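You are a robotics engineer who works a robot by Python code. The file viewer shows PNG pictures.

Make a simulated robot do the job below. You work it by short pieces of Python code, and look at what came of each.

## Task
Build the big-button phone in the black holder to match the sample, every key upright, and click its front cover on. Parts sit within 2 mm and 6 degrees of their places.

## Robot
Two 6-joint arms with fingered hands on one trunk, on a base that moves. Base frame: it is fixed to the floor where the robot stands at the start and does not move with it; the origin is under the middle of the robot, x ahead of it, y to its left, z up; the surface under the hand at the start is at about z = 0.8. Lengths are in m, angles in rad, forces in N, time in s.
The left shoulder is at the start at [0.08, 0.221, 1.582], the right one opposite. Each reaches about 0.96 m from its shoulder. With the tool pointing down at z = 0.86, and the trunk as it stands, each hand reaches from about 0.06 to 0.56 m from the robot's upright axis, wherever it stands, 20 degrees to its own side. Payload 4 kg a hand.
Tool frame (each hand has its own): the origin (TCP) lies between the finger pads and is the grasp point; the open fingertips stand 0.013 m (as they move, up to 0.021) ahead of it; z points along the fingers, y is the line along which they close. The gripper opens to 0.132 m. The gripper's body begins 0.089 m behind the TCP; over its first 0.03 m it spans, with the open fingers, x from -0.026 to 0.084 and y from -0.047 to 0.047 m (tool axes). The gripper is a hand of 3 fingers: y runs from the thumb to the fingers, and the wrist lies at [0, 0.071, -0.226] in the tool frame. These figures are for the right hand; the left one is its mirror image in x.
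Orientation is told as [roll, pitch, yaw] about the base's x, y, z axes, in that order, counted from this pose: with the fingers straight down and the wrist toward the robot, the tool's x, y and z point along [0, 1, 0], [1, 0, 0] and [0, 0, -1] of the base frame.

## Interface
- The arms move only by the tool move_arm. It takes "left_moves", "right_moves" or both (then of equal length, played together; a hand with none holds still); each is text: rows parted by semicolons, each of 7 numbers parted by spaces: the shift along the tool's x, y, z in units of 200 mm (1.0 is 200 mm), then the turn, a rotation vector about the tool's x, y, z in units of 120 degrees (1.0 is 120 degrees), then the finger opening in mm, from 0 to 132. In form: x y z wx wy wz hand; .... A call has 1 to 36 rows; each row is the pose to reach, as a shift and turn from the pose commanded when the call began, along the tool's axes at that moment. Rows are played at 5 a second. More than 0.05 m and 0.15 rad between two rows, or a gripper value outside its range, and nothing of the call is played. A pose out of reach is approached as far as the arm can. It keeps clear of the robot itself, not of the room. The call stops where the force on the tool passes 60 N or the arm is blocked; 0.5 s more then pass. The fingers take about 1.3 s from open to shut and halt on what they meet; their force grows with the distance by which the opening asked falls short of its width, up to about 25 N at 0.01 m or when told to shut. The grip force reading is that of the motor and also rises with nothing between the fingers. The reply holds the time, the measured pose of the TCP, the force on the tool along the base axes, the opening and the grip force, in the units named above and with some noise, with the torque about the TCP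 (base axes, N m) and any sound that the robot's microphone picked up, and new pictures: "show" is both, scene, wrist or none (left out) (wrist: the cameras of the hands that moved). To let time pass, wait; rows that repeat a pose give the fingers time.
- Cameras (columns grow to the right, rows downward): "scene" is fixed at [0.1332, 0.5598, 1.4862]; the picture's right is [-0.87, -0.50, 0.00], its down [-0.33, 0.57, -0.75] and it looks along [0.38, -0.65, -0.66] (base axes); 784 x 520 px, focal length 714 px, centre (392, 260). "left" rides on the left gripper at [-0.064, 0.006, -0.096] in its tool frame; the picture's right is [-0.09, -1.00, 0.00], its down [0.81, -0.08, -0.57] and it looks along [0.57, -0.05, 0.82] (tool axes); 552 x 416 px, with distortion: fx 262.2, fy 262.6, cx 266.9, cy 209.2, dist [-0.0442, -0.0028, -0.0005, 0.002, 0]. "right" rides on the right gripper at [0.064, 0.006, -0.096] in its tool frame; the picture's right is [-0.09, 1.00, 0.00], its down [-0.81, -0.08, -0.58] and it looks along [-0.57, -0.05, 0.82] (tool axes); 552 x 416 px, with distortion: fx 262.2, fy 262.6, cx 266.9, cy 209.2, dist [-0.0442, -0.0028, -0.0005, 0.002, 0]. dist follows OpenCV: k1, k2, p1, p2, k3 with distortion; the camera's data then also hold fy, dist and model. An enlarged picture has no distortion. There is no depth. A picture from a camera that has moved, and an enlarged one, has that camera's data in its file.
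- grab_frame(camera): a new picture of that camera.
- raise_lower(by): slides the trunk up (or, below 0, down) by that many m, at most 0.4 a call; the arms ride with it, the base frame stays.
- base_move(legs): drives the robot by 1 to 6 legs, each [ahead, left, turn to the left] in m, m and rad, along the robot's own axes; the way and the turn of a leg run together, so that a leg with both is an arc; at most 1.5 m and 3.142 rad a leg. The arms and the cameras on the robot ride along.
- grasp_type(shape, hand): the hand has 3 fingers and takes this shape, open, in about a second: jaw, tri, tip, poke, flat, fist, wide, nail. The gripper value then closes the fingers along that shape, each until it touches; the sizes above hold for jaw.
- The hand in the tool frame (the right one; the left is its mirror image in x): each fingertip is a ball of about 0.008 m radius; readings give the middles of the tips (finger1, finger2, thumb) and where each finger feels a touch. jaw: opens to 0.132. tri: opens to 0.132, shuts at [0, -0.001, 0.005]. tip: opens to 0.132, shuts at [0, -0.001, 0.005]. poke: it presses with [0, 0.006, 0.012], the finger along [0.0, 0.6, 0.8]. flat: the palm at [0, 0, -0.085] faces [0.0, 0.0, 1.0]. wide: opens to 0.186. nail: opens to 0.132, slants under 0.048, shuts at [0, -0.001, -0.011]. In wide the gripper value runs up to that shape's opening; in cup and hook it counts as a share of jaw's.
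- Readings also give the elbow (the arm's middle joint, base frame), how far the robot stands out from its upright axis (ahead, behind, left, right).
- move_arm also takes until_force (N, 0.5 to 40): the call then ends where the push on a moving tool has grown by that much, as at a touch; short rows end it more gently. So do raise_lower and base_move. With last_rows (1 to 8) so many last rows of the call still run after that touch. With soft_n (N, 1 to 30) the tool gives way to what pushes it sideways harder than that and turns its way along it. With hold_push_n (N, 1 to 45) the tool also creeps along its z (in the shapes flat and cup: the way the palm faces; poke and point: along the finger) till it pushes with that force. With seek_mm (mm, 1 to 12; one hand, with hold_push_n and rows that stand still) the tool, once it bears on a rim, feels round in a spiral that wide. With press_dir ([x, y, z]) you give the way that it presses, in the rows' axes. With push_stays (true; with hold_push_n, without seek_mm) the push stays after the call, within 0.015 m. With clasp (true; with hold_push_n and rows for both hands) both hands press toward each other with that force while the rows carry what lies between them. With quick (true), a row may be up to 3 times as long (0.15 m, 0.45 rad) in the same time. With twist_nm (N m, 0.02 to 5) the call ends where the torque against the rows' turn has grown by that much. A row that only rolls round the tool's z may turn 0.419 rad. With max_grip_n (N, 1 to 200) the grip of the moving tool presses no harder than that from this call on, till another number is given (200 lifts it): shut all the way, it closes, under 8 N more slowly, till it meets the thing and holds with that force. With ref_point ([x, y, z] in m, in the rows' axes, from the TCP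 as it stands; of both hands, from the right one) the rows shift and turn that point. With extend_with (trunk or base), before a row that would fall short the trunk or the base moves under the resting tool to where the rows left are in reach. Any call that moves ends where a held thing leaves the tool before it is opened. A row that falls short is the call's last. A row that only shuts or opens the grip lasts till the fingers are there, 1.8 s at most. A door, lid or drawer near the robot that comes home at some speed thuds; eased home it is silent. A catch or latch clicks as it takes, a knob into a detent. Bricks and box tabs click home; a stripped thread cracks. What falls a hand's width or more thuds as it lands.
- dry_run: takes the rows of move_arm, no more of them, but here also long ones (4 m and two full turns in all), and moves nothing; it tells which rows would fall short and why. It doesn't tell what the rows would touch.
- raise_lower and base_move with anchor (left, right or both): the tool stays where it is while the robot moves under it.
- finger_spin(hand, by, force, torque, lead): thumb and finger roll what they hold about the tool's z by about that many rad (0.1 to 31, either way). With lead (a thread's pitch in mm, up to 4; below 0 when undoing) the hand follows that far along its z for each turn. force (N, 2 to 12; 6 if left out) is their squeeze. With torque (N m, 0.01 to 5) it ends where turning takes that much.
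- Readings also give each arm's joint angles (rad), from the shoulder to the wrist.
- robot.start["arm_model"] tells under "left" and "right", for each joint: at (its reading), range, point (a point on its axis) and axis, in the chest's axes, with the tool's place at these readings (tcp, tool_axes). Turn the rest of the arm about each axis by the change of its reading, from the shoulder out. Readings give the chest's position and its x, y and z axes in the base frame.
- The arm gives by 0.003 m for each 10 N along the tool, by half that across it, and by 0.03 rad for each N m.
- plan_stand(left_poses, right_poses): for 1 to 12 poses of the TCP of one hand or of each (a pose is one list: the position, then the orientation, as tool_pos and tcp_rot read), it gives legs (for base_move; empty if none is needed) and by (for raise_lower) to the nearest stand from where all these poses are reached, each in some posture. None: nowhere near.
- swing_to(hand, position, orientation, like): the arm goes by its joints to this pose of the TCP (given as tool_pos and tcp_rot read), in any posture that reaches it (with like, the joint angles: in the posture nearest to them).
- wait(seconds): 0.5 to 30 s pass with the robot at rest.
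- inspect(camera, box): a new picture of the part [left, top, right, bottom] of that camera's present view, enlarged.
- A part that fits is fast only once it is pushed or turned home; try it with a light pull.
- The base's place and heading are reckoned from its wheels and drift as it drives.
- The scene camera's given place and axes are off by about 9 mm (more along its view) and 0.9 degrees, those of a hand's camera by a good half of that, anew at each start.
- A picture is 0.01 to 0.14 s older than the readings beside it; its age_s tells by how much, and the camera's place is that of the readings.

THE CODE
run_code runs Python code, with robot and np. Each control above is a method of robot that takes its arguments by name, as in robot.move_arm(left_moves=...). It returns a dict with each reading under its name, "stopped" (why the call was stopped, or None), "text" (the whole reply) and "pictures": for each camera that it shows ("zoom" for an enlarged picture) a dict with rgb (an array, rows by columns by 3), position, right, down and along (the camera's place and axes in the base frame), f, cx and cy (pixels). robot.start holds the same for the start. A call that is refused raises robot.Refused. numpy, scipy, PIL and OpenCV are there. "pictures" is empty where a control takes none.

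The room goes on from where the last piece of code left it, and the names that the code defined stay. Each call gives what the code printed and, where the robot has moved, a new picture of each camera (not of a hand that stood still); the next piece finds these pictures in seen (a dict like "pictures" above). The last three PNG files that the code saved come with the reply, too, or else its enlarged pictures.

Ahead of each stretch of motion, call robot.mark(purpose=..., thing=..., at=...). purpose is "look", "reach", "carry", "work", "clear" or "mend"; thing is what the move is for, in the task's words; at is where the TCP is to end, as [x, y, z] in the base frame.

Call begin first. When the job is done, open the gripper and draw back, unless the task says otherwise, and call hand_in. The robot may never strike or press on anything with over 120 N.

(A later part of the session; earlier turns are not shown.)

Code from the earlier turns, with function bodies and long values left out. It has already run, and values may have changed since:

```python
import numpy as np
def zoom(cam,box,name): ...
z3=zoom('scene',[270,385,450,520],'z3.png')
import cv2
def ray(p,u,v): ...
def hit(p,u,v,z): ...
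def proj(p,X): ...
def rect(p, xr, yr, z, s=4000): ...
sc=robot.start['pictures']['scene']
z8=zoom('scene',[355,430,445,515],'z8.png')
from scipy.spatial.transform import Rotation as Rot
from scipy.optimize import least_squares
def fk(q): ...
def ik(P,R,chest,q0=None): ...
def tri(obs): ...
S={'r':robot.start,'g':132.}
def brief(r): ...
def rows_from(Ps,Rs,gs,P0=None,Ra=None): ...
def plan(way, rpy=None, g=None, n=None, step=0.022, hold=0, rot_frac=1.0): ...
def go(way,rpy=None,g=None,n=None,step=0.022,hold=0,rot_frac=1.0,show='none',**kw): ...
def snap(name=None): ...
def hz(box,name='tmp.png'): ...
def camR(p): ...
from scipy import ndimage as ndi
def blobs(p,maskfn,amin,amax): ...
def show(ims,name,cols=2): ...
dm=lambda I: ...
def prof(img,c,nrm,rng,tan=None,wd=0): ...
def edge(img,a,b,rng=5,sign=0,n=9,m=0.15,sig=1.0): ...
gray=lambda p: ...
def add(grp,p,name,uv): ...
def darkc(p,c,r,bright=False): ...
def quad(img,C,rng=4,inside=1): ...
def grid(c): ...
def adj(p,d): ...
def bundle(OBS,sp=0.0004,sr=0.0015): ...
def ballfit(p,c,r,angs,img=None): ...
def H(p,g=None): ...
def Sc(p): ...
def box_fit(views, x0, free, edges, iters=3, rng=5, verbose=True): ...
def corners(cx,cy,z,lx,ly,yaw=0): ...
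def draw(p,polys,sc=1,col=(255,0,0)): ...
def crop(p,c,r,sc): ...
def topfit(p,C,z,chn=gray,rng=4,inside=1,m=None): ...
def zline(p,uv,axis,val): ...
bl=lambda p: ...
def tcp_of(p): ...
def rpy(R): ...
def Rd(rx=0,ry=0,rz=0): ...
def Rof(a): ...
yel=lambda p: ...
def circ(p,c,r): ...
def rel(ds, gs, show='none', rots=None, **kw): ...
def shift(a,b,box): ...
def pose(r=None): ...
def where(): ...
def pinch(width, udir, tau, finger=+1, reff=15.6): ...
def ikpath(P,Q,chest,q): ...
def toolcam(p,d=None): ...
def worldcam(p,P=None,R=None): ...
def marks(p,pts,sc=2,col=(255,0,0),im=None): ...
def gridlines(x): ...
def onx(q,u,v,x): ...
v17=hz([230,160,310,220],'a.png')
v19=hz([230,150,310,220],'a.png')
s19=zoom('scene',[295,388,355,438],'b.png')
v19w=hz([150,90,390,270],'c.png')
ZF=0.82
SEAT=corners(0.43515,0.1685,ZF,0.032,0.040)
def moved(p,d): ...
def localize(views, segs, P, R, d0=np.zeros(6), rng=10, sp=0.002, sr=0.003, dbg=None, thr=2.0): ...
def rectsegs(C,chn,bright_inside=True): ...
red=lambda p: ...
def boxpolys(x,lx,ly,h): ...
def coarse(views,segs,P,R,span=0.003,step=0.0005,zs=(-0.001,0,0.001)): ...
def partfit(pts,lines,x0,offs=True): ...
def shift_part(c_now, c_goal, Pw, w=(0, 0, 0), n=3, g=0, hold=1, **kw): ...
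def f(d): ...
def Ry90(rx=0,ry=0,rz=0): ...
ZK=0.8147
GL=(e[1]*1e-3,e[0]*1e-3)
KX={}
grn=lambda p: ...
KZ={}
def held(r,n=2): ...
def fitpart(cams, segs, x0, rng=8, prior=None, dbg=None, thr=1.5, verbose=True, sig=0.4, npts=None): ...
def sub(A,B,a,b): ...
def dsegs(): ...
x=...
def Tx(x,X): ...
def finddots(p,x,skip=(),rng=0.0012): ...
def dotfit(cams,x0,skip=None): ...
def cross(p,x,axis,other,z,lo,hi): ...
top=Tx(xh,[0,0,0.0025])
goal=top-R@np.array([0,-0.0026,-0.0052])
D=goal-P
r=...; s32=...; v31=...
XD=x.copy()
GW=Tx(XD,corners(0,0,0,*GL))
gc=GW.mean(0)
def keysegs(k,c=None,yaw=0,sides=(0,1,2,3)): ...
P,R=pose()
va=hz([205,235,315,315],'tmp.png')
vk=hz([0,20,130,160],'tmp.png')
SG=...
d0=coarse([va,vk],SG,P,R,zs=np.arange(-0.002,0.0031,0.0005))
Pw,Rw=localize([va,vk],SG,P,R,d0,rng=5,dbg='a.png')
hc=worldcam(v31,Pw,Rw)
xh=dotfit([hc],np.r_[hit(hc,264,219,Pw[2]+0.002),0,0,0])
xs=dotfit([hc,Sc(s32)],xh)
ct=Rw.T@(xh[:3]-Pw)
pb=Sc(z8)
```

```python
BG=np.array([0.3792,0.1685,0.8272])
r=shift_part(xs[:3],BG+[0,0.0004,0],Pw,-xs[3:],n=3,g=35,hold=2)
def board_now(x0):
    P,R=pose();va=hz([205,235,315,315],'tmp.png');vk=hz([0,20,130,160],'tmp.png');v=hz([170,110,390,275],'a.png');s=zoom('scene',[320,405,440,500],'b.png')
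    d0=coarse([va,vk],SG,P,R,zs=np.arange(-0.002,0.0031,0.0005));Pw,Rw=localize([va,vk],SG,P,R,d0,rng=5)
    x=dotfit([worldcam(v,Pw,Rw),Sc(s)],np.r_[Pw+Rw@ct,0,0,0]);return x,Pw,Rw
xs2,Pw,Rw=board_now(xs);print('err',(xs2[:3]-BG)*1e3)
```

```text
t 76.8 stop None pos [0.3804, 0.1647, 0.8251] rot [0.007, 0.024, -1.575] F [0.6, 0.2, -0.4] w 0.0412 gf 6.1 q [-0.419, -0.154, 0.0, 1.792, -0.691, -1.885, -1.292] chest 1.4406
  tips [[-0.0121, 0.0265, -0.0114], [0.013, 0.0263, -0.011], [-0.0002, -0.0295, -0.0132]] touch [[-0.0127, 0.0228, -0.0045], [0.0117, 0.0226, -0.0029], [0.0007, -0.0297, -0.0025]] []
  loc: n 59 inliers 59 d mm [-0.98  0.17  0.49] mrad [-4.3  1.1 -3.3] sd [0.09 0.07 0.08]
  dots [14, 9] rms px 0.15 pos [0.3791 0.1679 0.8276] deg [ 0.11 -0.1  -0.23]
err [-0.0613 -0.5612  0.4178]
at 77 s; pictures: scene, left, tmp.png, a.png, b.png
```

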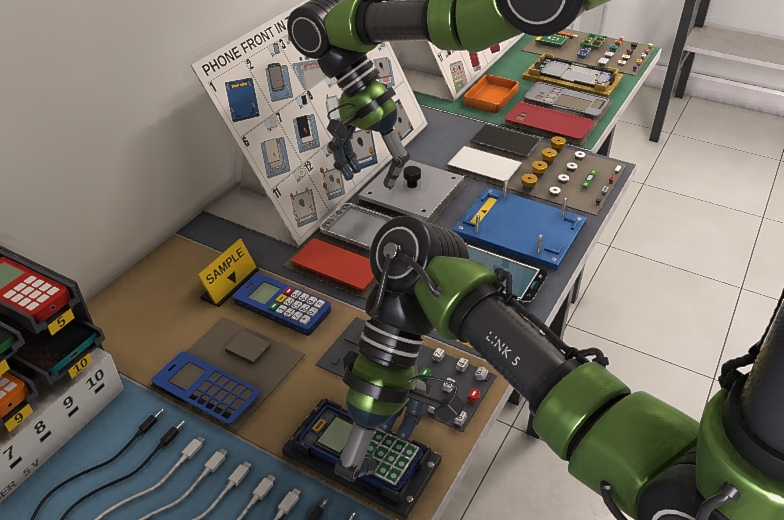

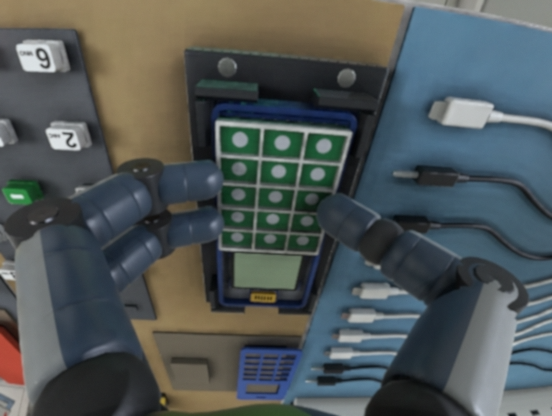

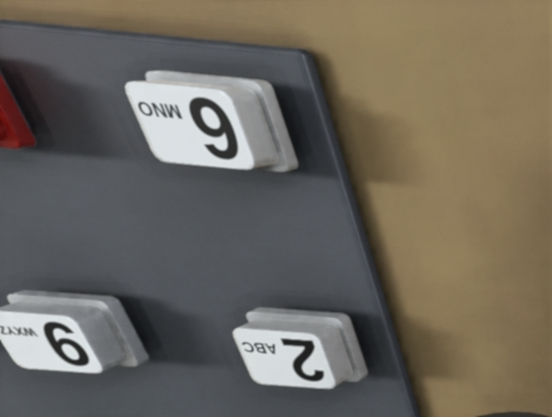

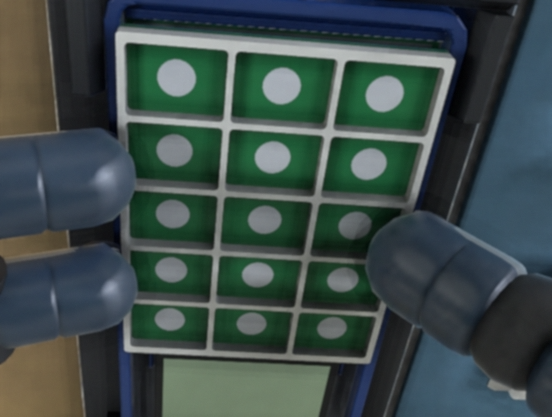

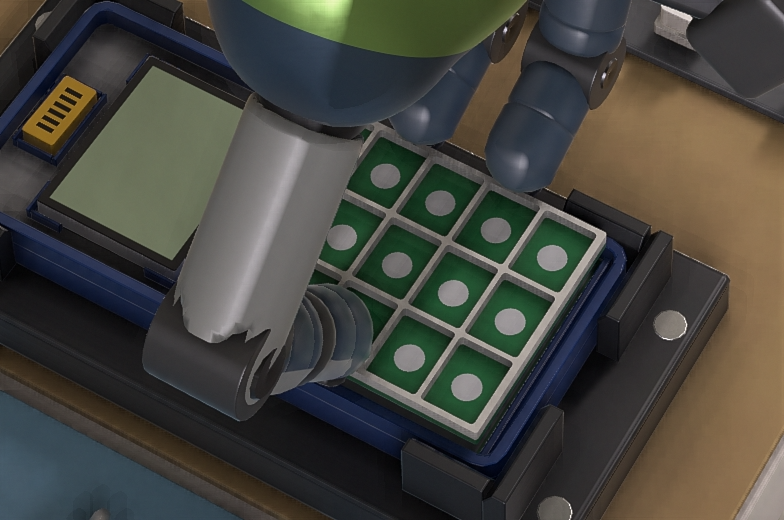

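```python
D=np.array([0.00005,0.0003,-0.003])
r=rel([D*[1,1,.2],D*[1,1,.6],D,D],[35]*4,rots=[np.array([0,0,0.003])]*4)
xs3,Pw,Rw=board_now(xs2);print('err',(xs3[:3]-BG)*1e3,'moved',(xs3-xs2)[:3]*1e3)
```

```text
t 77.7 stop None pos [0.3811, 0.1652, 0.8227] rot [0.006, 0.021, -1.566] F [-0.9, 0.6, 0.1] w 0.0412 gf 6.3 q [-0.417, -0.15, 0.0, 1.782, -0.689, -1.885, -1.283] chest 1.4406
  tips [[-0.0121, 0.0265, -0.0114], [0.013, 0.0263, -0.011], [-0.0002, -0.0295, -0.0132]] touch [[-0.0124, 0.0237, -0.0041], [0.0127, 0.0224, -0.003], [-0.001, -0.0289, -0.0031]] []
  loc: n 60 inliers 60 d mm [-1.23 -0.17  0.54] mrad [-1.8  0.9 -3.4] sd [0.08 0.07 0.08]
  dots [14, 9] rms px 0.11 pos [0.3795 0.1681 0.8254] deg [0.07 0.03 0.28]
err [ 0.3092 -0.3796 -1.8469] moved [ 0.3705  0.1817 -2.2647]
at 78 s; pictures: scene, tmp.png, a.png, b.png
```

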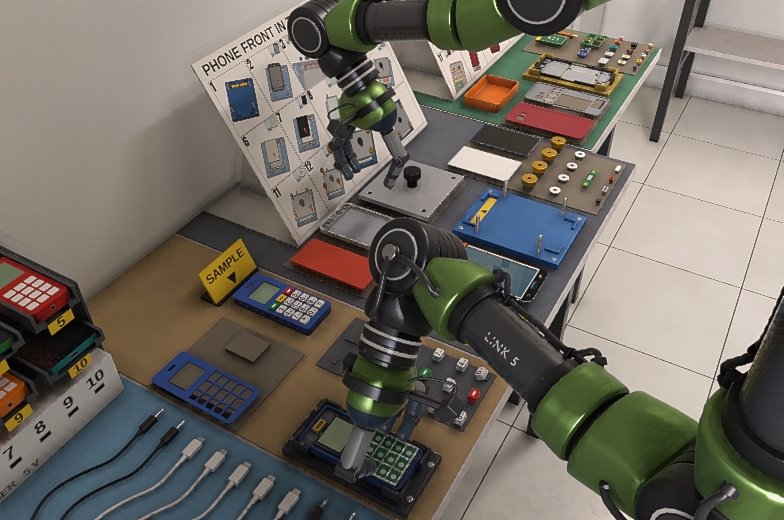

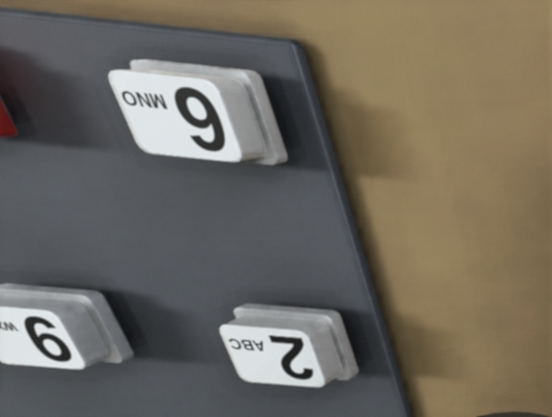

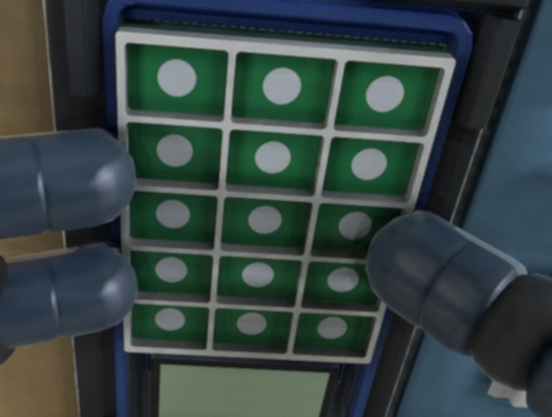

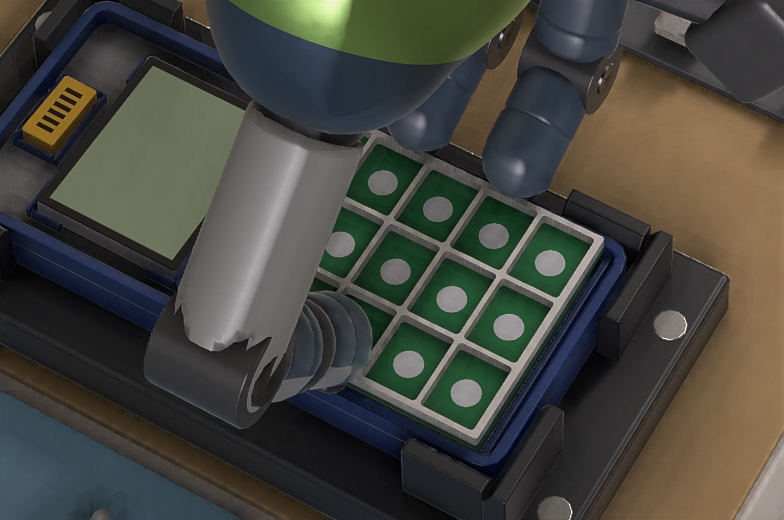

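```python
D=np.array([-0.0002,0.0002,-0.001])
r=rel([D,D,D],[35,35,48])
robot.mark(purpose='clear',thing='key board',at=[0.381,0.165,0.84])
r=rel([(0,0,0.006),(0,0,0.016)],[48,48])
P,R=pose();va=hz([205,205,325,295],'tmp.png');vk=hz([0,20,130,160],'tmp.png');v32=hz([180,70,380,250],'a.png');s33=zoom('scene',[320,405,440,500],'b.png')
SG=[(*sub(GW[i],GW[(i+1)%4],.05,.95),gray,gc) for i in range(4)]+keysegs('6',sides=(1,2,0))+keysegs('2',sides=(1,2,0))
d0=coarse([va,vk,v32],SG,P,R,zs=np.arange(-0.002,0.0031,0.0005));Pw,Rw=localize([va,vk,v32],SG,P,R,d0,rng=5)
XB=dotfit([worldcam(v32,Pw,Rw),Sc(s33)],np.array([0.3793,0.1683,0.8216,0,0,0]))
```

```text
t 79.3 stop None pos [0.3804, 0.1639, 0.8222] rot [0.005, 0.025, -1.568] F [0.1, 0.0, 2.4] w 0.0461 gf 0.1 q [-0.419, -0.15, 0.0, 1.78, -0.689, -1.885, -1.279] chest 1.4406
  tips [[-0.0118, 0.0302, -0.0108], [0.0124, 0.0298, -0.0113], [0.0001, -0.0317, -0.0119]] touch [None, None, [-0.002, -0.0327, -0.0007]] []
t 80.3 stop None pos [0.3809, 0.1651, 0.8352] rot [0.004, 0.021, -1.567] F [-0.5, -0.1, 0.2] w 0.0479 gf 0.0 q [-0.419, -0.154, 0.0, 1.824, -0.696, -1.916, -1.307] chest 1.4406
  tips [[-0.0118, 0.0302, -0.0108], [0.0121, 0.0313, -0.0117], [0.0011, -0.0329, -0.0119]] touch None []
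  loc: n 96 inliers 96 d mm [-1.65 -0.3   1.54] mrad [-1.   3.5 -5.1] sd [0.05 0.06 0.06]
  dots [15, 10] rms px 0.36 pos [0.3794 0.1686 0.8216] deg [-0.09  0.09  0.17]
at 80 s; pictures: scene, left, tmp.png, a.png, b.png
```

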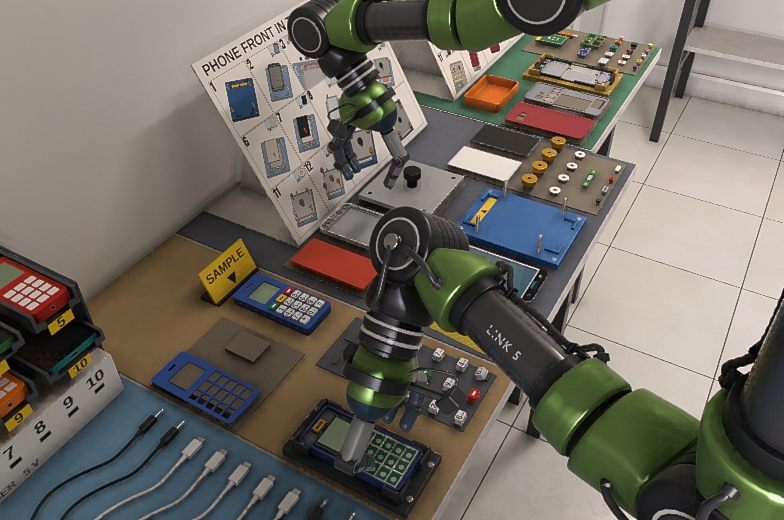

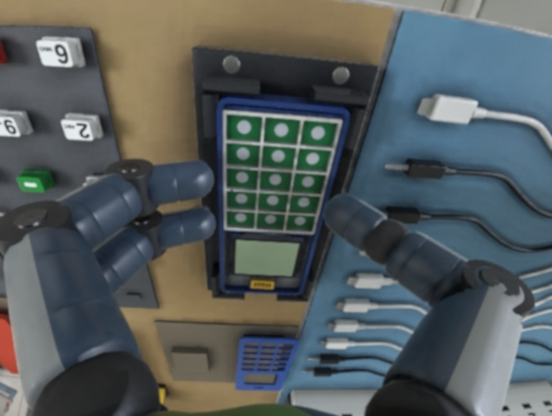

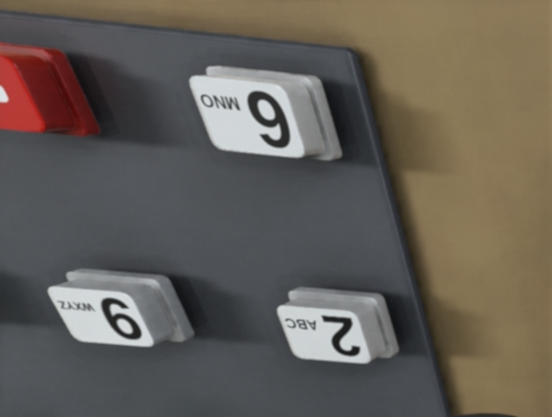

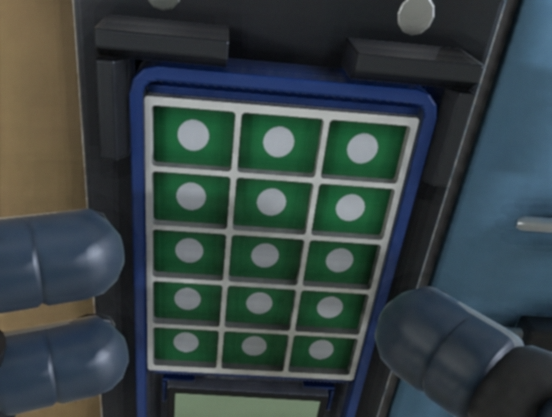

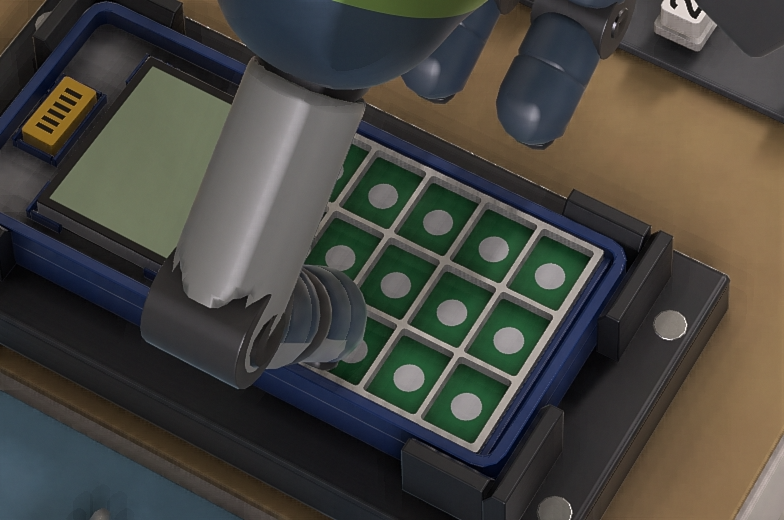

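```python
pv=worldcam(v17,*v17['tcp']);P17,R17=v17['tcp']
# knuckle hub of the near finger while the nails held the speaker
ps=Sc(s19);P19,R19=v19['tcp']
d0=coarse([v19w],rectsegs(SEAT,red),P19,R19,zs=np.arange(-0.002,0.0031,0.0005));Pq,Rq=localize([v19w],rectsegs(SEAT,red),P19,R19,d0,rng=5)
X_,res=tri([(worldcam(v19w,Pq,Rq),109,179),(ps,597,312)]);print('hub',Rq.T@(X_-Pq)*1e3,res)
X_,res=tri([(worldcam(v19w,Pq,Rq),128,295),(ps,555,143)]);print('hub2',Rq.T@(X_-Pq)*1e3,res)
# flange size from a key seen by the scene camera and a hand view
vk2=hz([30,20,110,80],'tmp.png');hk=worldcam(vk2,Pw,Rw);sk=KZ['6']
def keypolys(x,fl=(0.0112,0.0152),hf=0.0022,h=0.008):
    return [Tx(x,corners(0,0,0,0.0097,0.0137)),Tx(x,corners(0,0,-h+hf,*fl)),Tx(x,corners(0,0,-h,*fl))]
xk=np.r_[KX['6'],0,0,0]
a=crop(hk,proj(hk,KX['6']-[0,0,.004])[0],125,3);b=crop(sk,proj(sk,KX['6']-[0,0,.004])[0],94,4)
show([draw(a,keypolys(xk)),draw(b,keypolys(xk))],'a.png')
```

```text
loc: n 40 inliers 40 d mm [-0.53 -0.03  2.25] mrad [ 1.  -0.6 -1.1] sd [0.05 0.07 0.14]
hub [-19.5548  28.9613 -14.9943] [array([ 0.9, -0.9]), array([ 1. , -2.2])]
hub2 [  3.3815  26.9044 -15.8284] [array([ 0.2, -2.2]), array([-0.4, -4.3])]
at 80 s; pictures: tmp.png, a.png
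```

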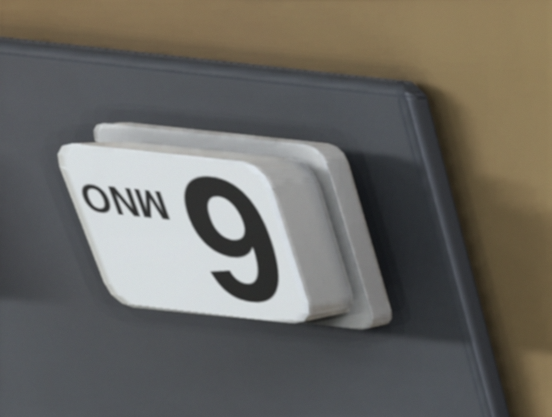

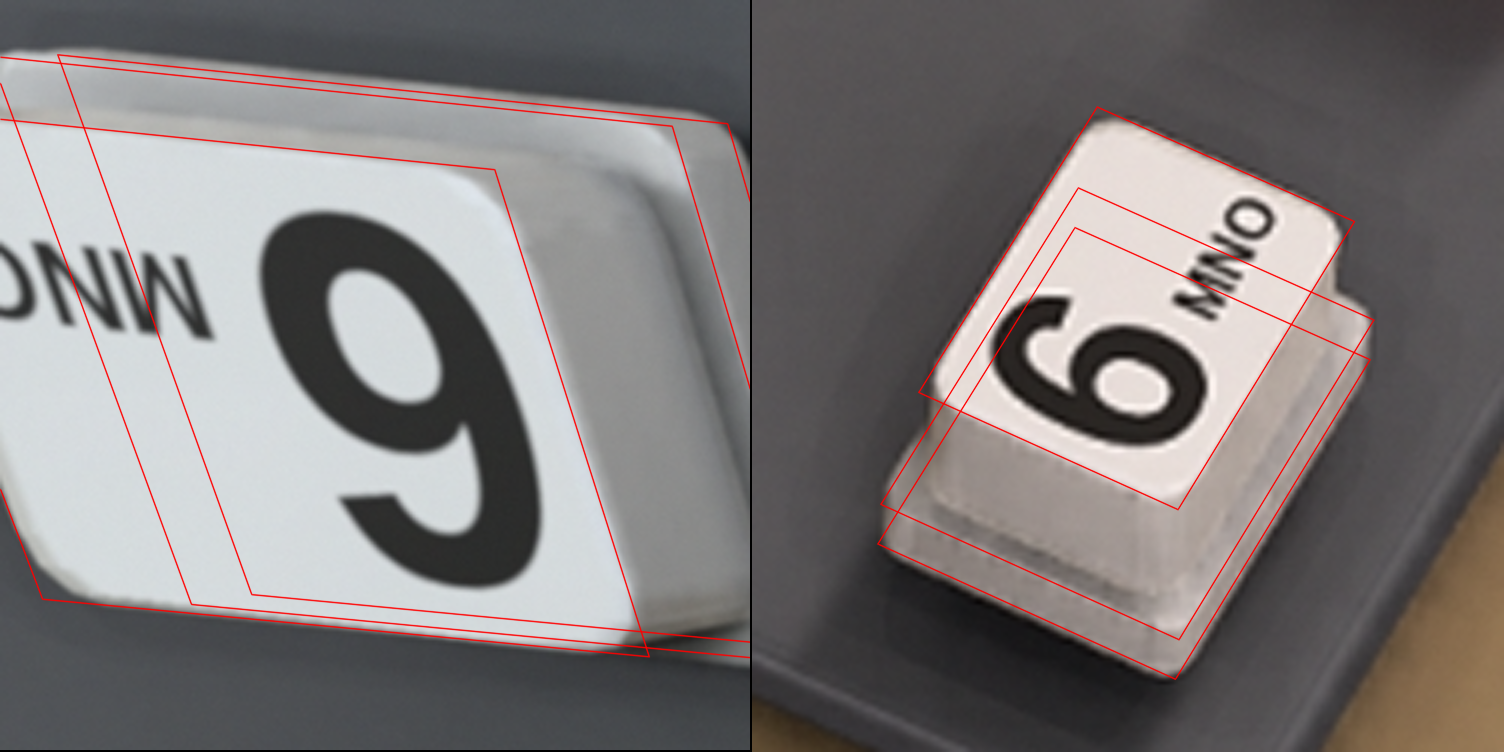

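```python
FC=np.array([-0.0071,0.0046,-0.0026]);TCn=np.array([-0.005,-0.009,-0.0016])
def keyframe(F,T,e):
    ay=(T-F)/np.linalg.norm(T-F);az=np.array([0,0,-1.]);az=az-ay*(ay@az);az/=np.linalg.norm(az);M=np.array([np.cross(ay,az),ay,az]).T
    return M,(F+T)/2+az*e      # key axes and key-top middle in the tool frame
MK,CK=keyframe(FC,TCn,0.0014);QK=MK.T;print(MK,CK,np.degrees(Rot.from_matrix(QK@Rof([0,0,-np.pi/2]).T).as_rotvec()))
CELL={k:i for i,k in enumerate(['G','Y','R','1','2','3','4','5','6','7','8','9','*','0','#'])}
qn=np.array(S['r']['left_joint angles'])
for dz in[-0.02,-0.04,-0.06]:
    print(dz,[ikpath(np.array(P),QK,np.array([0.005,0,1.582+dz]),qn)[0][[3,5]].round(2).tolist() for P in[(0.47,-0.008,0.811),(0.47,0.067,0.811),(0.335,-0.008,0.811),(0.335,-0.008,0.85),(0.335,0.067,0.85),(0.359,0.15,0.85),(0.41,0.185,0.825)]])
```

```text
[[ 0.9883  0.1522  0.0111]
 [ 0.1526 -0.9857 -0.0716]
 [ 0.      0.0725 -0.9974]] [-0.006  -0.0023 -0.0035] [ 4.1481 -0.3184  8.774 ]
-0.02 [[0.21, -1.45], [0.59, -1.58], [0.95, -1.82], [1.15, -1.96], [1.34, -1.93], [1.42, -1.81], [1.22, -1.65]]
-0.04 [[0.21, -1.51], [0.77, -1.67], [1.06, -1.9], [1.24, -2.02], [1.42, -1.98], [1.5, -1.86], [1.31, -1.7]]
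-0.06 [[0.58, -1.7], [0.9, -1.75], [1.16, -1.96], [1.32, -2.08], [1.5, -2.04], [1.57, -1.91], [1.39, -1.75]]
at 80 s; pictures: none, as the robot has not moved
```

```python
def rrect(lx,ly,r,z,step=0.0008,cx=0,cy=0,cornersToo=True):
    X=[];N=[]
    for (nx,ny,L,o) in [(1,0,ly,lx/2),(-1,0,ly,lx/2),(0,1,lx,ly/2),(0,-1,lx,ly/2)]:
        k=max(2,int((L-2*r)/step)+1)
        for t in np.linspace(-(L/2-r),L/2-r,k):X.append([cx+nx*o+abs(ny)*t,cy+ny*o+abs(nx)*t,z]);N.append([nx,ny,0])
    if cornersToo:
        for a in(1,-1):
            for b in(1,-1):
                for t in(np.pi/6,np.pi/3):
                    n=np.array([a*np.cos(t),b*np.sin(t),0]);X.append(np.array([cx+a*(lx/2-r),cy+b*(ly/2-r),z])+r*n);N.append(n)
    return np.array(X,float),np.array(N,float)
def EM(X,N,pol,ch,tag=0):  # pol: +1 brighter along N, -1 darker, 0 either
    n=len(X);return dict(X=np.array(X),N=np.array(N),pol=np.full(n,pol),ch=np.full(n,ch),tag=np.full(n,tag))
def cat(*Ms):return {k:np.concatenate([m[k] for m in Ms]) for k in Ms[0]}
def sel(M,m):return {k:v[m] for k,v in M.items()}
def xform(M,x):
    Q=Rot.from_rotvec(x[3:]).as_matrix();o=dict(M);o['X']=x[:3]+M['X']@Q.T;o['N']=M['N']@Q.T;o['T']=np.cross([0,0,1.],M['N'])@Q.T if 'T' not in M else M['T']@Q.T;return o
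def handspheres(P,R,tips=None):
    tips=np.array(S['r']['left_fingertips']) if tips is None else np.array(tips);L=[]
    for i,sx in enumerate((-0.012,0.012)):
        y=tips[i,1];L.append([((sx,y,-0.011),0.0087),((sx,y+0.0215,-0.0155),0.0105),((sx,0.046+0.4*y,-0.047),0.014),((sx,0.033,-0.092),0.014)])
    y=tips[2,1];L.append([((0,y,-0.0118),0.0098),((0,y-0.018,-0.022),0.0105),((0,-0.05+0.4*y,-0.047),0.016),((0,-0.036,-0.092),0.016)])
    C=[];r=[]
    for ch in L:
        for (a,ra),(b,rb) in zip(ch,ch[1:]):
            for t in np.linspace(0,1,8):C.append(np.array(a)*(1-t)+np.array(b)*t);r.append(ra*(1-t)+rb*t)
    for c,rr in[((-0.012,tips[0,1]-0.001,-0.004),0.006),((0.012,tips[1,1]-0.001,-0.004),0.006),((0,tips[2,1]-0.002,-0.004),0.006)]:C.append(np.array(c));r.append(rr)
    body=[((0,0.01,-0.125),0.047),((-0.072,0.007,-0.112),0.023),((0,0.04,-0.18),0.05)]
    return (P+np.array(C)@R.T,np.array(r)),(P+np.array(C+[b[0] for b in body])@R.T,np.array(r+[b[1] for b in body]))
def visible(o,X,sph=None,boxes=()):
    D=o-X;L=np.linalg.norm(D,axis=1);D=D/L[:,None];ok=np.ones(len(X),bool)
    if sph is not None:
        V=sph[0][None]-X[:,None];t=np.clip((V*D[:,None]).sum(2),0,L[:,None]);ok&=(np.linalg.norm(V-t[...,None]*D[:,None],axis=2)>sph[1]).all(1)
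    for x,lo,hi in boxes:
        Q=Rot.from_rotvec(x[3:]).as_matrix();a=(X-x[:3])@Q;d=D@Q;d[np.abs(d)<1e-9]=1e-9
        t1=(lo-a)/d;t2=(hi-a)/d;tn=np.minimum(t1,t2).max(1);tf=np.maximum(t1,t2).min(1);ok&=~((tf>tn)&(tf>0))
    return ok
def chan(c,ch):
    key='_ch%d'%ch
    if key not in c:I=c['rgb'].astype(float);c[key]=I.mean(2) if ch==3 else I[...,ch]
    return c[key]
def search(c,M,rng,thr=1.5):
    uv=proj(c,M['X']);t=proj(c,M['X']+1e-4*M['T'])-uv;t/=np.linalg.norm(t,axis=1)[:,None];n=np.stack([t[:,1],-t[:,0]],1)
    n*=np.sign(((proj(c,M['X']+1e-4*M['N'])-uv)*n).sum(1)+1e-12)[:,None]
    s=np.arange(-rng-3,rng+3.01,0.5);h,w=c['rgb'].shape[:2]
    ok=(uv[:,0]>rng+3)&(uv[:,0]<w-rng-4)&(uv[:,1]>rng+3)&(uv[:,1]<h-rng-4);V=np.zeros((len(uv),len(s)))
    for ch in np.unique(M['ch']):
        m=M['ch']==ch;Pp=uv[m,None,None]+s[None,:,None,None]*n[m,None,None]+np.array([-1.5,0,1.5])[None,None,:,None]*t[m,None,None]
        V[m]=ndi.map_coordinates(chan(c,ch),[Pp[...,1],Pp[...,0]],order=1,mode='nearest').mean(2)
    g=ndi.gaussian_filter1d(V,2,axis=1,order=1)*2;g=np.where(M['pol'][:,None]==0,np.abs(g),g*M['pol'][:,None])
    pk=np.zeros_like(g,bool);pk[:,1:-1]=(g[:,1:-1]>=g[:,:-2])&(g[:,1:-1]>g[:,2:]);pk&=(np.abs(s)<=rng)[None]&(g>thr)
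    sc_=np.where(pk,np.sqrt(np.maximum(g,0))*np.exp(-0.5*(s/(0.7*rng))**2),0);i=np.clip(sc_.argmax(1),1,len(s)-2);a=np.arange(len(uv));ok&=sc_.max(1)>0
    off=s[i]+0.25*(g[a,i-1]-g[a,i+1])/(g[a,i-1]-2*g[a,i]+g[a,i+1]-1e-9)
    return uv+off[:,None]*n,n,ok,g[a,i]
def rob(e):return np.sign(e)*np.sqrt(np.log1p(e**2))
KD=dict(lx=0.00968,ly=0.0137,r=0.0015,fx=0.0114,fy=0.0154,fr=0.0012,zf=-0.0058,zb=-0.008)
KCH={'G':1,'R':0,'Y':0}
def keymodel(k,d=None,glyph=True):
    d=d or KD;ch=KCH.get(k,3)
    Ms=[EM(*rrect(d['lx'],d['ly'],d['r'],0),0,ch,1),EM(*rrect(d['fx'],d['fy'],d['fr'],d['zf']),0,ch,2),EM(*rrect(d['fx'],d['fy'],d['fr'],d['zb']),0,ch,3)]
    if glyph and k in GLY:Ms.append(GLY[k])
    return cat(*Ms)
def keyboxes(x,m=0.0003):
    d=KD;return [(x,np.array([-d['lx']/2-m,-d['ly']/2-m,d['zf']]),np.array([d['lx']/2+m,d['ly']/2+m,m])),(x,np.array([-d['fx']/2-m,-d['fy']/2-m,d['zb']]),np.array([d['fx']/2+m,d['fy']/2+m,d['zf']+m]))]
def keyvis(c,Mw,x,sph,boxes):
    o=c['position'];D=o-Mw['X'];D/=np.linalg.norm(D,axis=1)[:,None];face=(D*Mw['N']).sum(1)
    ok=visible(o,Mw['X'],sph,boxes);cap=keyboxes(x,0.00035)[:1];capv=visible(o,Mw['X'],None,cap)
    ok&=np.where(Mw['tag']==3,face>0.12,True)&np.where(Mw['tag']==2,capv&((face>0.2)|(face<-0.03)),True)
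    return ok
def dbgim(c,pts,found):
    im=cv2.resize(c['rgb'],None,fx=1,fy=1).copy()
    for u,v in found:cv2.circle(im,(int(round(u*16)),int(round(v*16))),24,(0,255,0),-1,cv2.LINE_AA,4)
    for u,v in pts:cv2.circle(im,(int(round(u*16)),int(round(v*16))),14,(255,0,0),-1,cv2.LINE_AA,4)
    return im
GLY={}
def fitkey(k,cams,x0,sphs,boxes=(),prior=(.002,.002,.002,.15,.15,.15),rngs=(8,4,2.5),dbg=None,pre=0.0,verbose=True):
    M=keymodel(k);x=np.array(x0,float);x0=x.copy()
    if pre:   # coarse search on the glyph and the outline
        Mw=xform(M,x);ax=np.arange(-pre,pre+1e-9,0.00015);Dd=np.array([[a,b,0] for a in ax for b in ax]);c=cams[0]
        W_=sel(Mw,keyvis(c,Mw,x,sphs[0],boxes)&((Mw['tag']==4)|(Mw['tag']==1)));uv=proj(c,W_['X']);n=proj(c,W_['X']+1e-4*W_['N'])-uv;n/=np.linalg.norm(n,axis=1)[:,None]
        sh=proj(c,x[:3]+Dd)-proj(c,x[:3]);U=uv[None]+sh[:,None];tot=np.zeros(U.shape[:2])
        for ch in np.unique(W_['ch']):
            m=W_['ch']==ch;g=ndi.gaussian_filter(chan(c,ch),2.5);gy,gx=np.gradient(g)
            tot[:,m]=sum(ndi.map_coordinates(G_,[U[:,m,1],U[:,m,0]],order=1)*n[m,j] for j,G_ in enumerate((gx,gy)))
        tot=np.clip(np.where(W_['pol']==0,np.abs(tot),tot*W_['pol']),-8,8).sum(1);x[:3]+=Dd[tot.argmax()]
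    for rg in rngs:
        Mw=xform(M,x);O=[]
        for c,sph in zip(cams,sphs):
            m=np.flatnonzero(keyvis(c,Mw,x,sph,boxes));sc_=c['f']/np.linalg.norm(c['position']-x[:3])/14000
            if len(m)==0:O.append((c,m,np.zeros((0,2)),np.zeros((0,2))));continue
            U,n,ok,g=search(c,sel(Mw,m),max(2.5,rg*sc_));O.append((c,m[ok],U[ok],n[ok]))
        f=lambda y:np.concatenate([rob(((proj(c,Tx(y,M['X'][m]))-U)*n).sum(1)/0.6) for c,m,U,n in O if len(m)]+[(y-x0)/np.array(prior)])
        s=least_squares(f,x,x_scale=[1e-3]*3+[.1]*3);x=s.x
    sd=np.sqrt(np.diag(np.linalg.inv(s.jac.T@s.jac)));q=(np.abs(s.fun[:-6])<1.1).mean()
    if verbose:print('  key',k,'n',[len(o[1]) for o in O],'inl %.2f'%q,'pos',x[:3].round(5),'deg',np.degrees(x[3:]).round(1),'sd',(sd[:3]*1e3).round(2),np.degrees(sd[3:]).round(1))
    if dbg is not None:dbg+= [dbgim(c,proj(c,Tx(x,M['X'][m])) if len(m) else [],U) for c,m,U,n in O]
    S['q']=q;return x
# sizes from the keys on the mat
data=[]
for k in['6','2','9']:
    u,v=proj(worldcam(seen['left'],Pw,Rw),KX[k])[0];hk=worldcam(hz([max(0,int(u-40)),int(v-30),max(0,int(u-40))+80,int(v+30)]),Pw,Rw);data+=[(k,hk),(k,KZ[k])]
data+=[(k,KZ[k]) for k in '3574']
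names=list(KD)
for it in range(3):
    O=[]
    for k,c in data:
        x=fitkey(k,[c],np.r_[KX[k],0,0,0],[None],prior=(.001,.001,1e-6,1e-4,1e-4,.01),verbose=False);M=keymodel(k);Mw=xform(M,x);m=np.flatnonzero(keyvis(c,Mw,x,None,()))
        U,n,ok,g=search(c,sel(Mw,m),4);O.append((k,c,x,m[ok],U[ok],n[ok]))
    n0=len(keymodel('6')['X']);M0=keymodel('6')
    def f(y):
        dX=M0['N']*np.where(M0['tag'][:,None]==1,np.abs(M0['N'][:,:1])*y[0]+np.abs(M0['N'][:,1:2])*y[1],np.abs(M0['N'][:,:1])*y[2]+np.abs(M0['N'][:,1:2])*y[3])/2
        dX[:,2]+=(M0['tag']==2)*y[4]+(M0['tag']==3)*y[5]
        return np.concatenate([rob(((proj(c,Tx(x,(M0['X']+dX)[m])+np.r_[y[6+2*j:8+2*j],0])-U)*n).sum(1)/0.6) for j,(k,c,x,m,U,n) in enumerate(O)])
    y=least_squares(f,np.zeros(6+2*len(O)),x_scale=1e-4).x
    for a,b in zip(['lx','ly','fx','fy','zf','zb'],y):KD[a]+=b
    print({a:round(b*1e3,2) for a,b in KD.items()})
D_=[];fitkey('6',[data[0][1],data[1][1]],np.r_[KX['6'],0,0,0],[None,None],dbg=D_);show(D_,'a.png')
```

```text
{'lx': np.float64(9.67), 'ly': np.float64(13.72), 'r': 1.5, 'fx': np.float64(11.47), 'fy': np.float64(15.66), 'fr': 1.2, 'zf': np.float64(-5.58), 'zb': np.float64(-7.93)}
{'lx': np.float64(9.67), 'ly': np.float64(13.72), 'r': 1.5, 'fx': np.float64(11.49), 'fy': np.float64(15.68), 'fr': 1.2, 'zf': np.float64(-5.54), 'zb': np.float64(-7.91)}
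{'lx': np.float64(9.67), 'ly': np.float64(13.72), 'r': 1.5, 'fx': np.float64(11.49), 'fy': np.float64(15.7), 'fr': 1.2, 'zf': np.float64(-5.54), 'zb': np.float64(-7.9)}
  key 6 n [89, 121] inl 0.94 pos [0.3296 0.0694 0.8147] deg [-0.2  0.3 -0.3] sd [0.01 0.05 0.07] [0.1 0.1 0.1]
at 80 s; pictures: tmp.png, a.png
```

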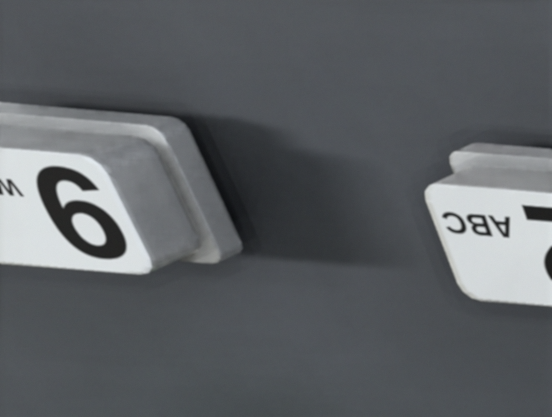

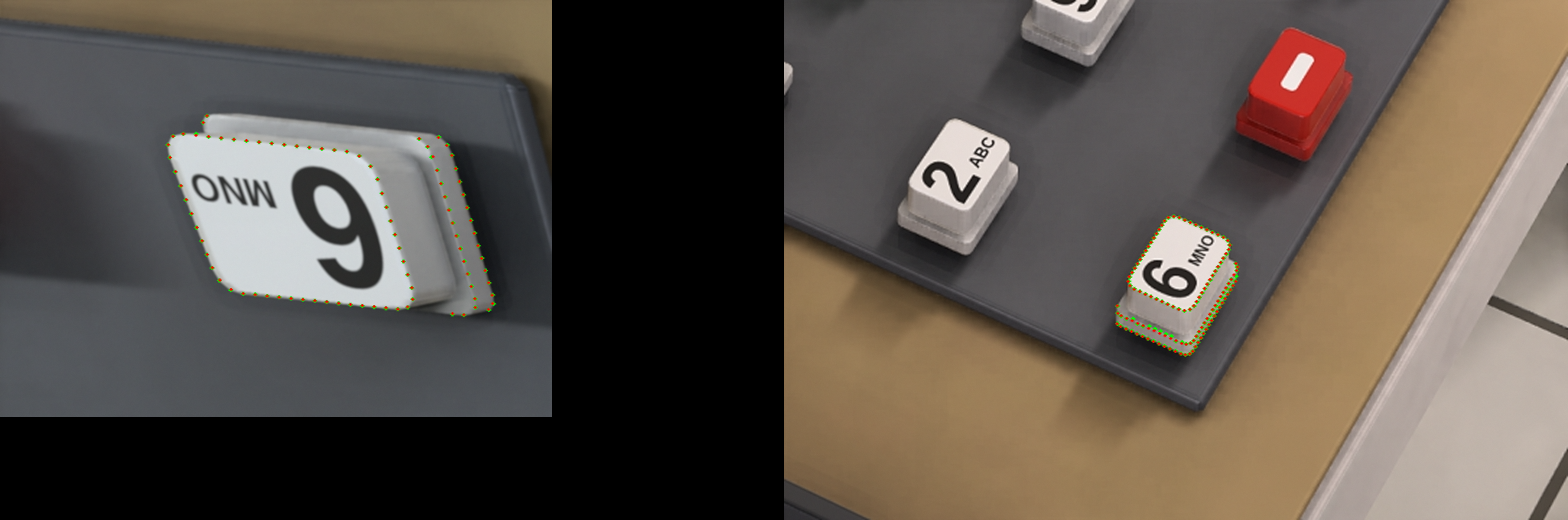

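```python
def learn_glyph(k,c,x):
    s=40000;W_,H_=int(0.0128*s),int(0.0088*s);yy,xx=np.meshgrid((np.arange(W_)-W_/2)/s,(np.arange(H_)-H_/2)/s)
    uv=proj(c,Tx(x,np.stack([xx.ravel(),yy.ravel(),0*xx.ravel()],1)));ch={'G':0,'R':1,'Y':0}.get(k,3)
    I=ndi.gaussian_filter(ndi.map_coordinates(chan(c,ch),[uv[:,1],uv[:,0]],order=1).reshape(H_,W_),2)
    bg=np.median(I);fg=np.percentile(I,99 if k in 'GR' else 1);m=((I-bg)/(fg-bg)>0.5).astype(np.uint8)
    gy,gx=np.gradient(ndi.gaussian_filter(I,3));X=[];N=[]
    lab,n=ndi.label(m)
    for i in range(1,n+1):
        mm=lab==i
        if mm.sum()<2.0*1600 or mm[:3].any() or mm[-3:].any() or mm[:,:3].any() or mm[:,-3:].any():m[mm]=0
    for cn in cv2.findContours(m,cv2.RETR_LIST,cv2.CHAIN_APPROX_NONE)[0]:
        for u,v in cn[::22,0]:
            g=np.array([gy[v,u],gx[v,u],0]);g/=np.linalg.norm(g);X.append([xx[v,u],yy[v,u],0]);N.append(g)
    if X:GLY[k]=EM(X,N,1,ch,4)
    return len(X)
KP={k:np.r_[KX[k],0,0,0] for k in KX}
def aim(c,X,w,h):
    u,v=proj(c,X)[0];H_,W_=c['rgb'].shape[:2];l=int(np.clip(u-w/2,0,W_-w));t=int(np.clip(v-h/2,0,H_-h));return [l,t,l+w,t+h]
FULL=dict(seen['left'])
def handzoom(X,w=80,h=60):
    P,R=pose();return hz(aim(worldcam(FULL,P,R),X,w,h))
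def scenezoom(X,w=72,h=48):return Sc(zoom('scene',aim(Sc(sc),X,w,h),'tmp.png'))
def key_in_hand(k,xw,dbg=None,glyph=False,pre=0.003):
    # pose of a key that rests at xw, as the hand camera sees it; gives the hand's pose in W
    P,R=pose();c=worldcam(handzoom(xw[:3]-[0,0,0.003]),P,R);sp=handspheres(P,R)[0]
    x=fitkey(k,[c],xw,[sp],prior=(.004,.004,.002,.006,.006,.02),pre=pre,dbg=dbg)
    if glyph:print('  glyph',learn_glyph(k,c,x))
    return x,P,R
robot.mark(purpose='reach',thing='green key',at=(KX['G']-QK@CK).round(4).tolist())
r=robot.raise_lower(by=0.09);S['r']=r;brief(r)
T=KX['G']-QK@CK+[0,0,0.008]+[0.001,0,-0.0007];P,R=pose()
way=[(0.395,0.06,0.91),T+[0,0,0.04],T];rows,g=plan(way,QK,9,n=12,hold=1);print(robot.dry_run(left_moves=rows)['text'])
r=go(way,QK,9,n=12,hold=1);print(r['left_fingertips'])
D_=[];x,P,R=key_in_hand('G',KP['G'],D_,True);print('in tool',R.T@(x[:3]-P)*1e3,'wanted',CK*1e3)
s=scenezoom(KX['G'],110,73);show(D_+[s],'a.png')
```

```text
t 82.0 stop None pos [0.3804, 0.1636, 0.9263] rot [0.004, 0.023, -1.566] F [0.4, 0.6, -0.2] w 0.0479 gf 0.0 q [-0.419, -0.152, 0.0, 1.826, -0.698, -1.918, -1.309] chest 1.5298
every row is in reach
left fingertips at the last pose, as now bent (base frame): [[0.397, -0.002, 0.828], [0.421, 0.002, 0.828], [0.399, 0.063, 0.833]]
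t 84.7 stop None pos [0.4043, 0.0317, 0.8184] rot [0.01, 0.069, -1.426] F [0.3, -0.6, 0.4] w 0.009 gf 0.0 q [-0.695, 0.204, 0.0, 1.089, -0.513, -1.869, -0.731] chest 1.53
[[-0.0123, 0.0128, -0.0111], [0.0123, 0.0128, -0.0109], [0.0002, -0.0145, -0.0112]]
  key G n [90] inl 0.78 pos [0.3975 0.0336 0.8141] deg [ 0.2 -0.1  0.1] sd [0.06 0.03 0.11] [0.2 0.1 0.1]
  glyph 31
in tool [-6.5376 -2.5212  4.4234] wanted [-6.0345 -2.3003 -3.4963]
at 85 s; pictures: scene, right, left, tmp.png, a.png
```

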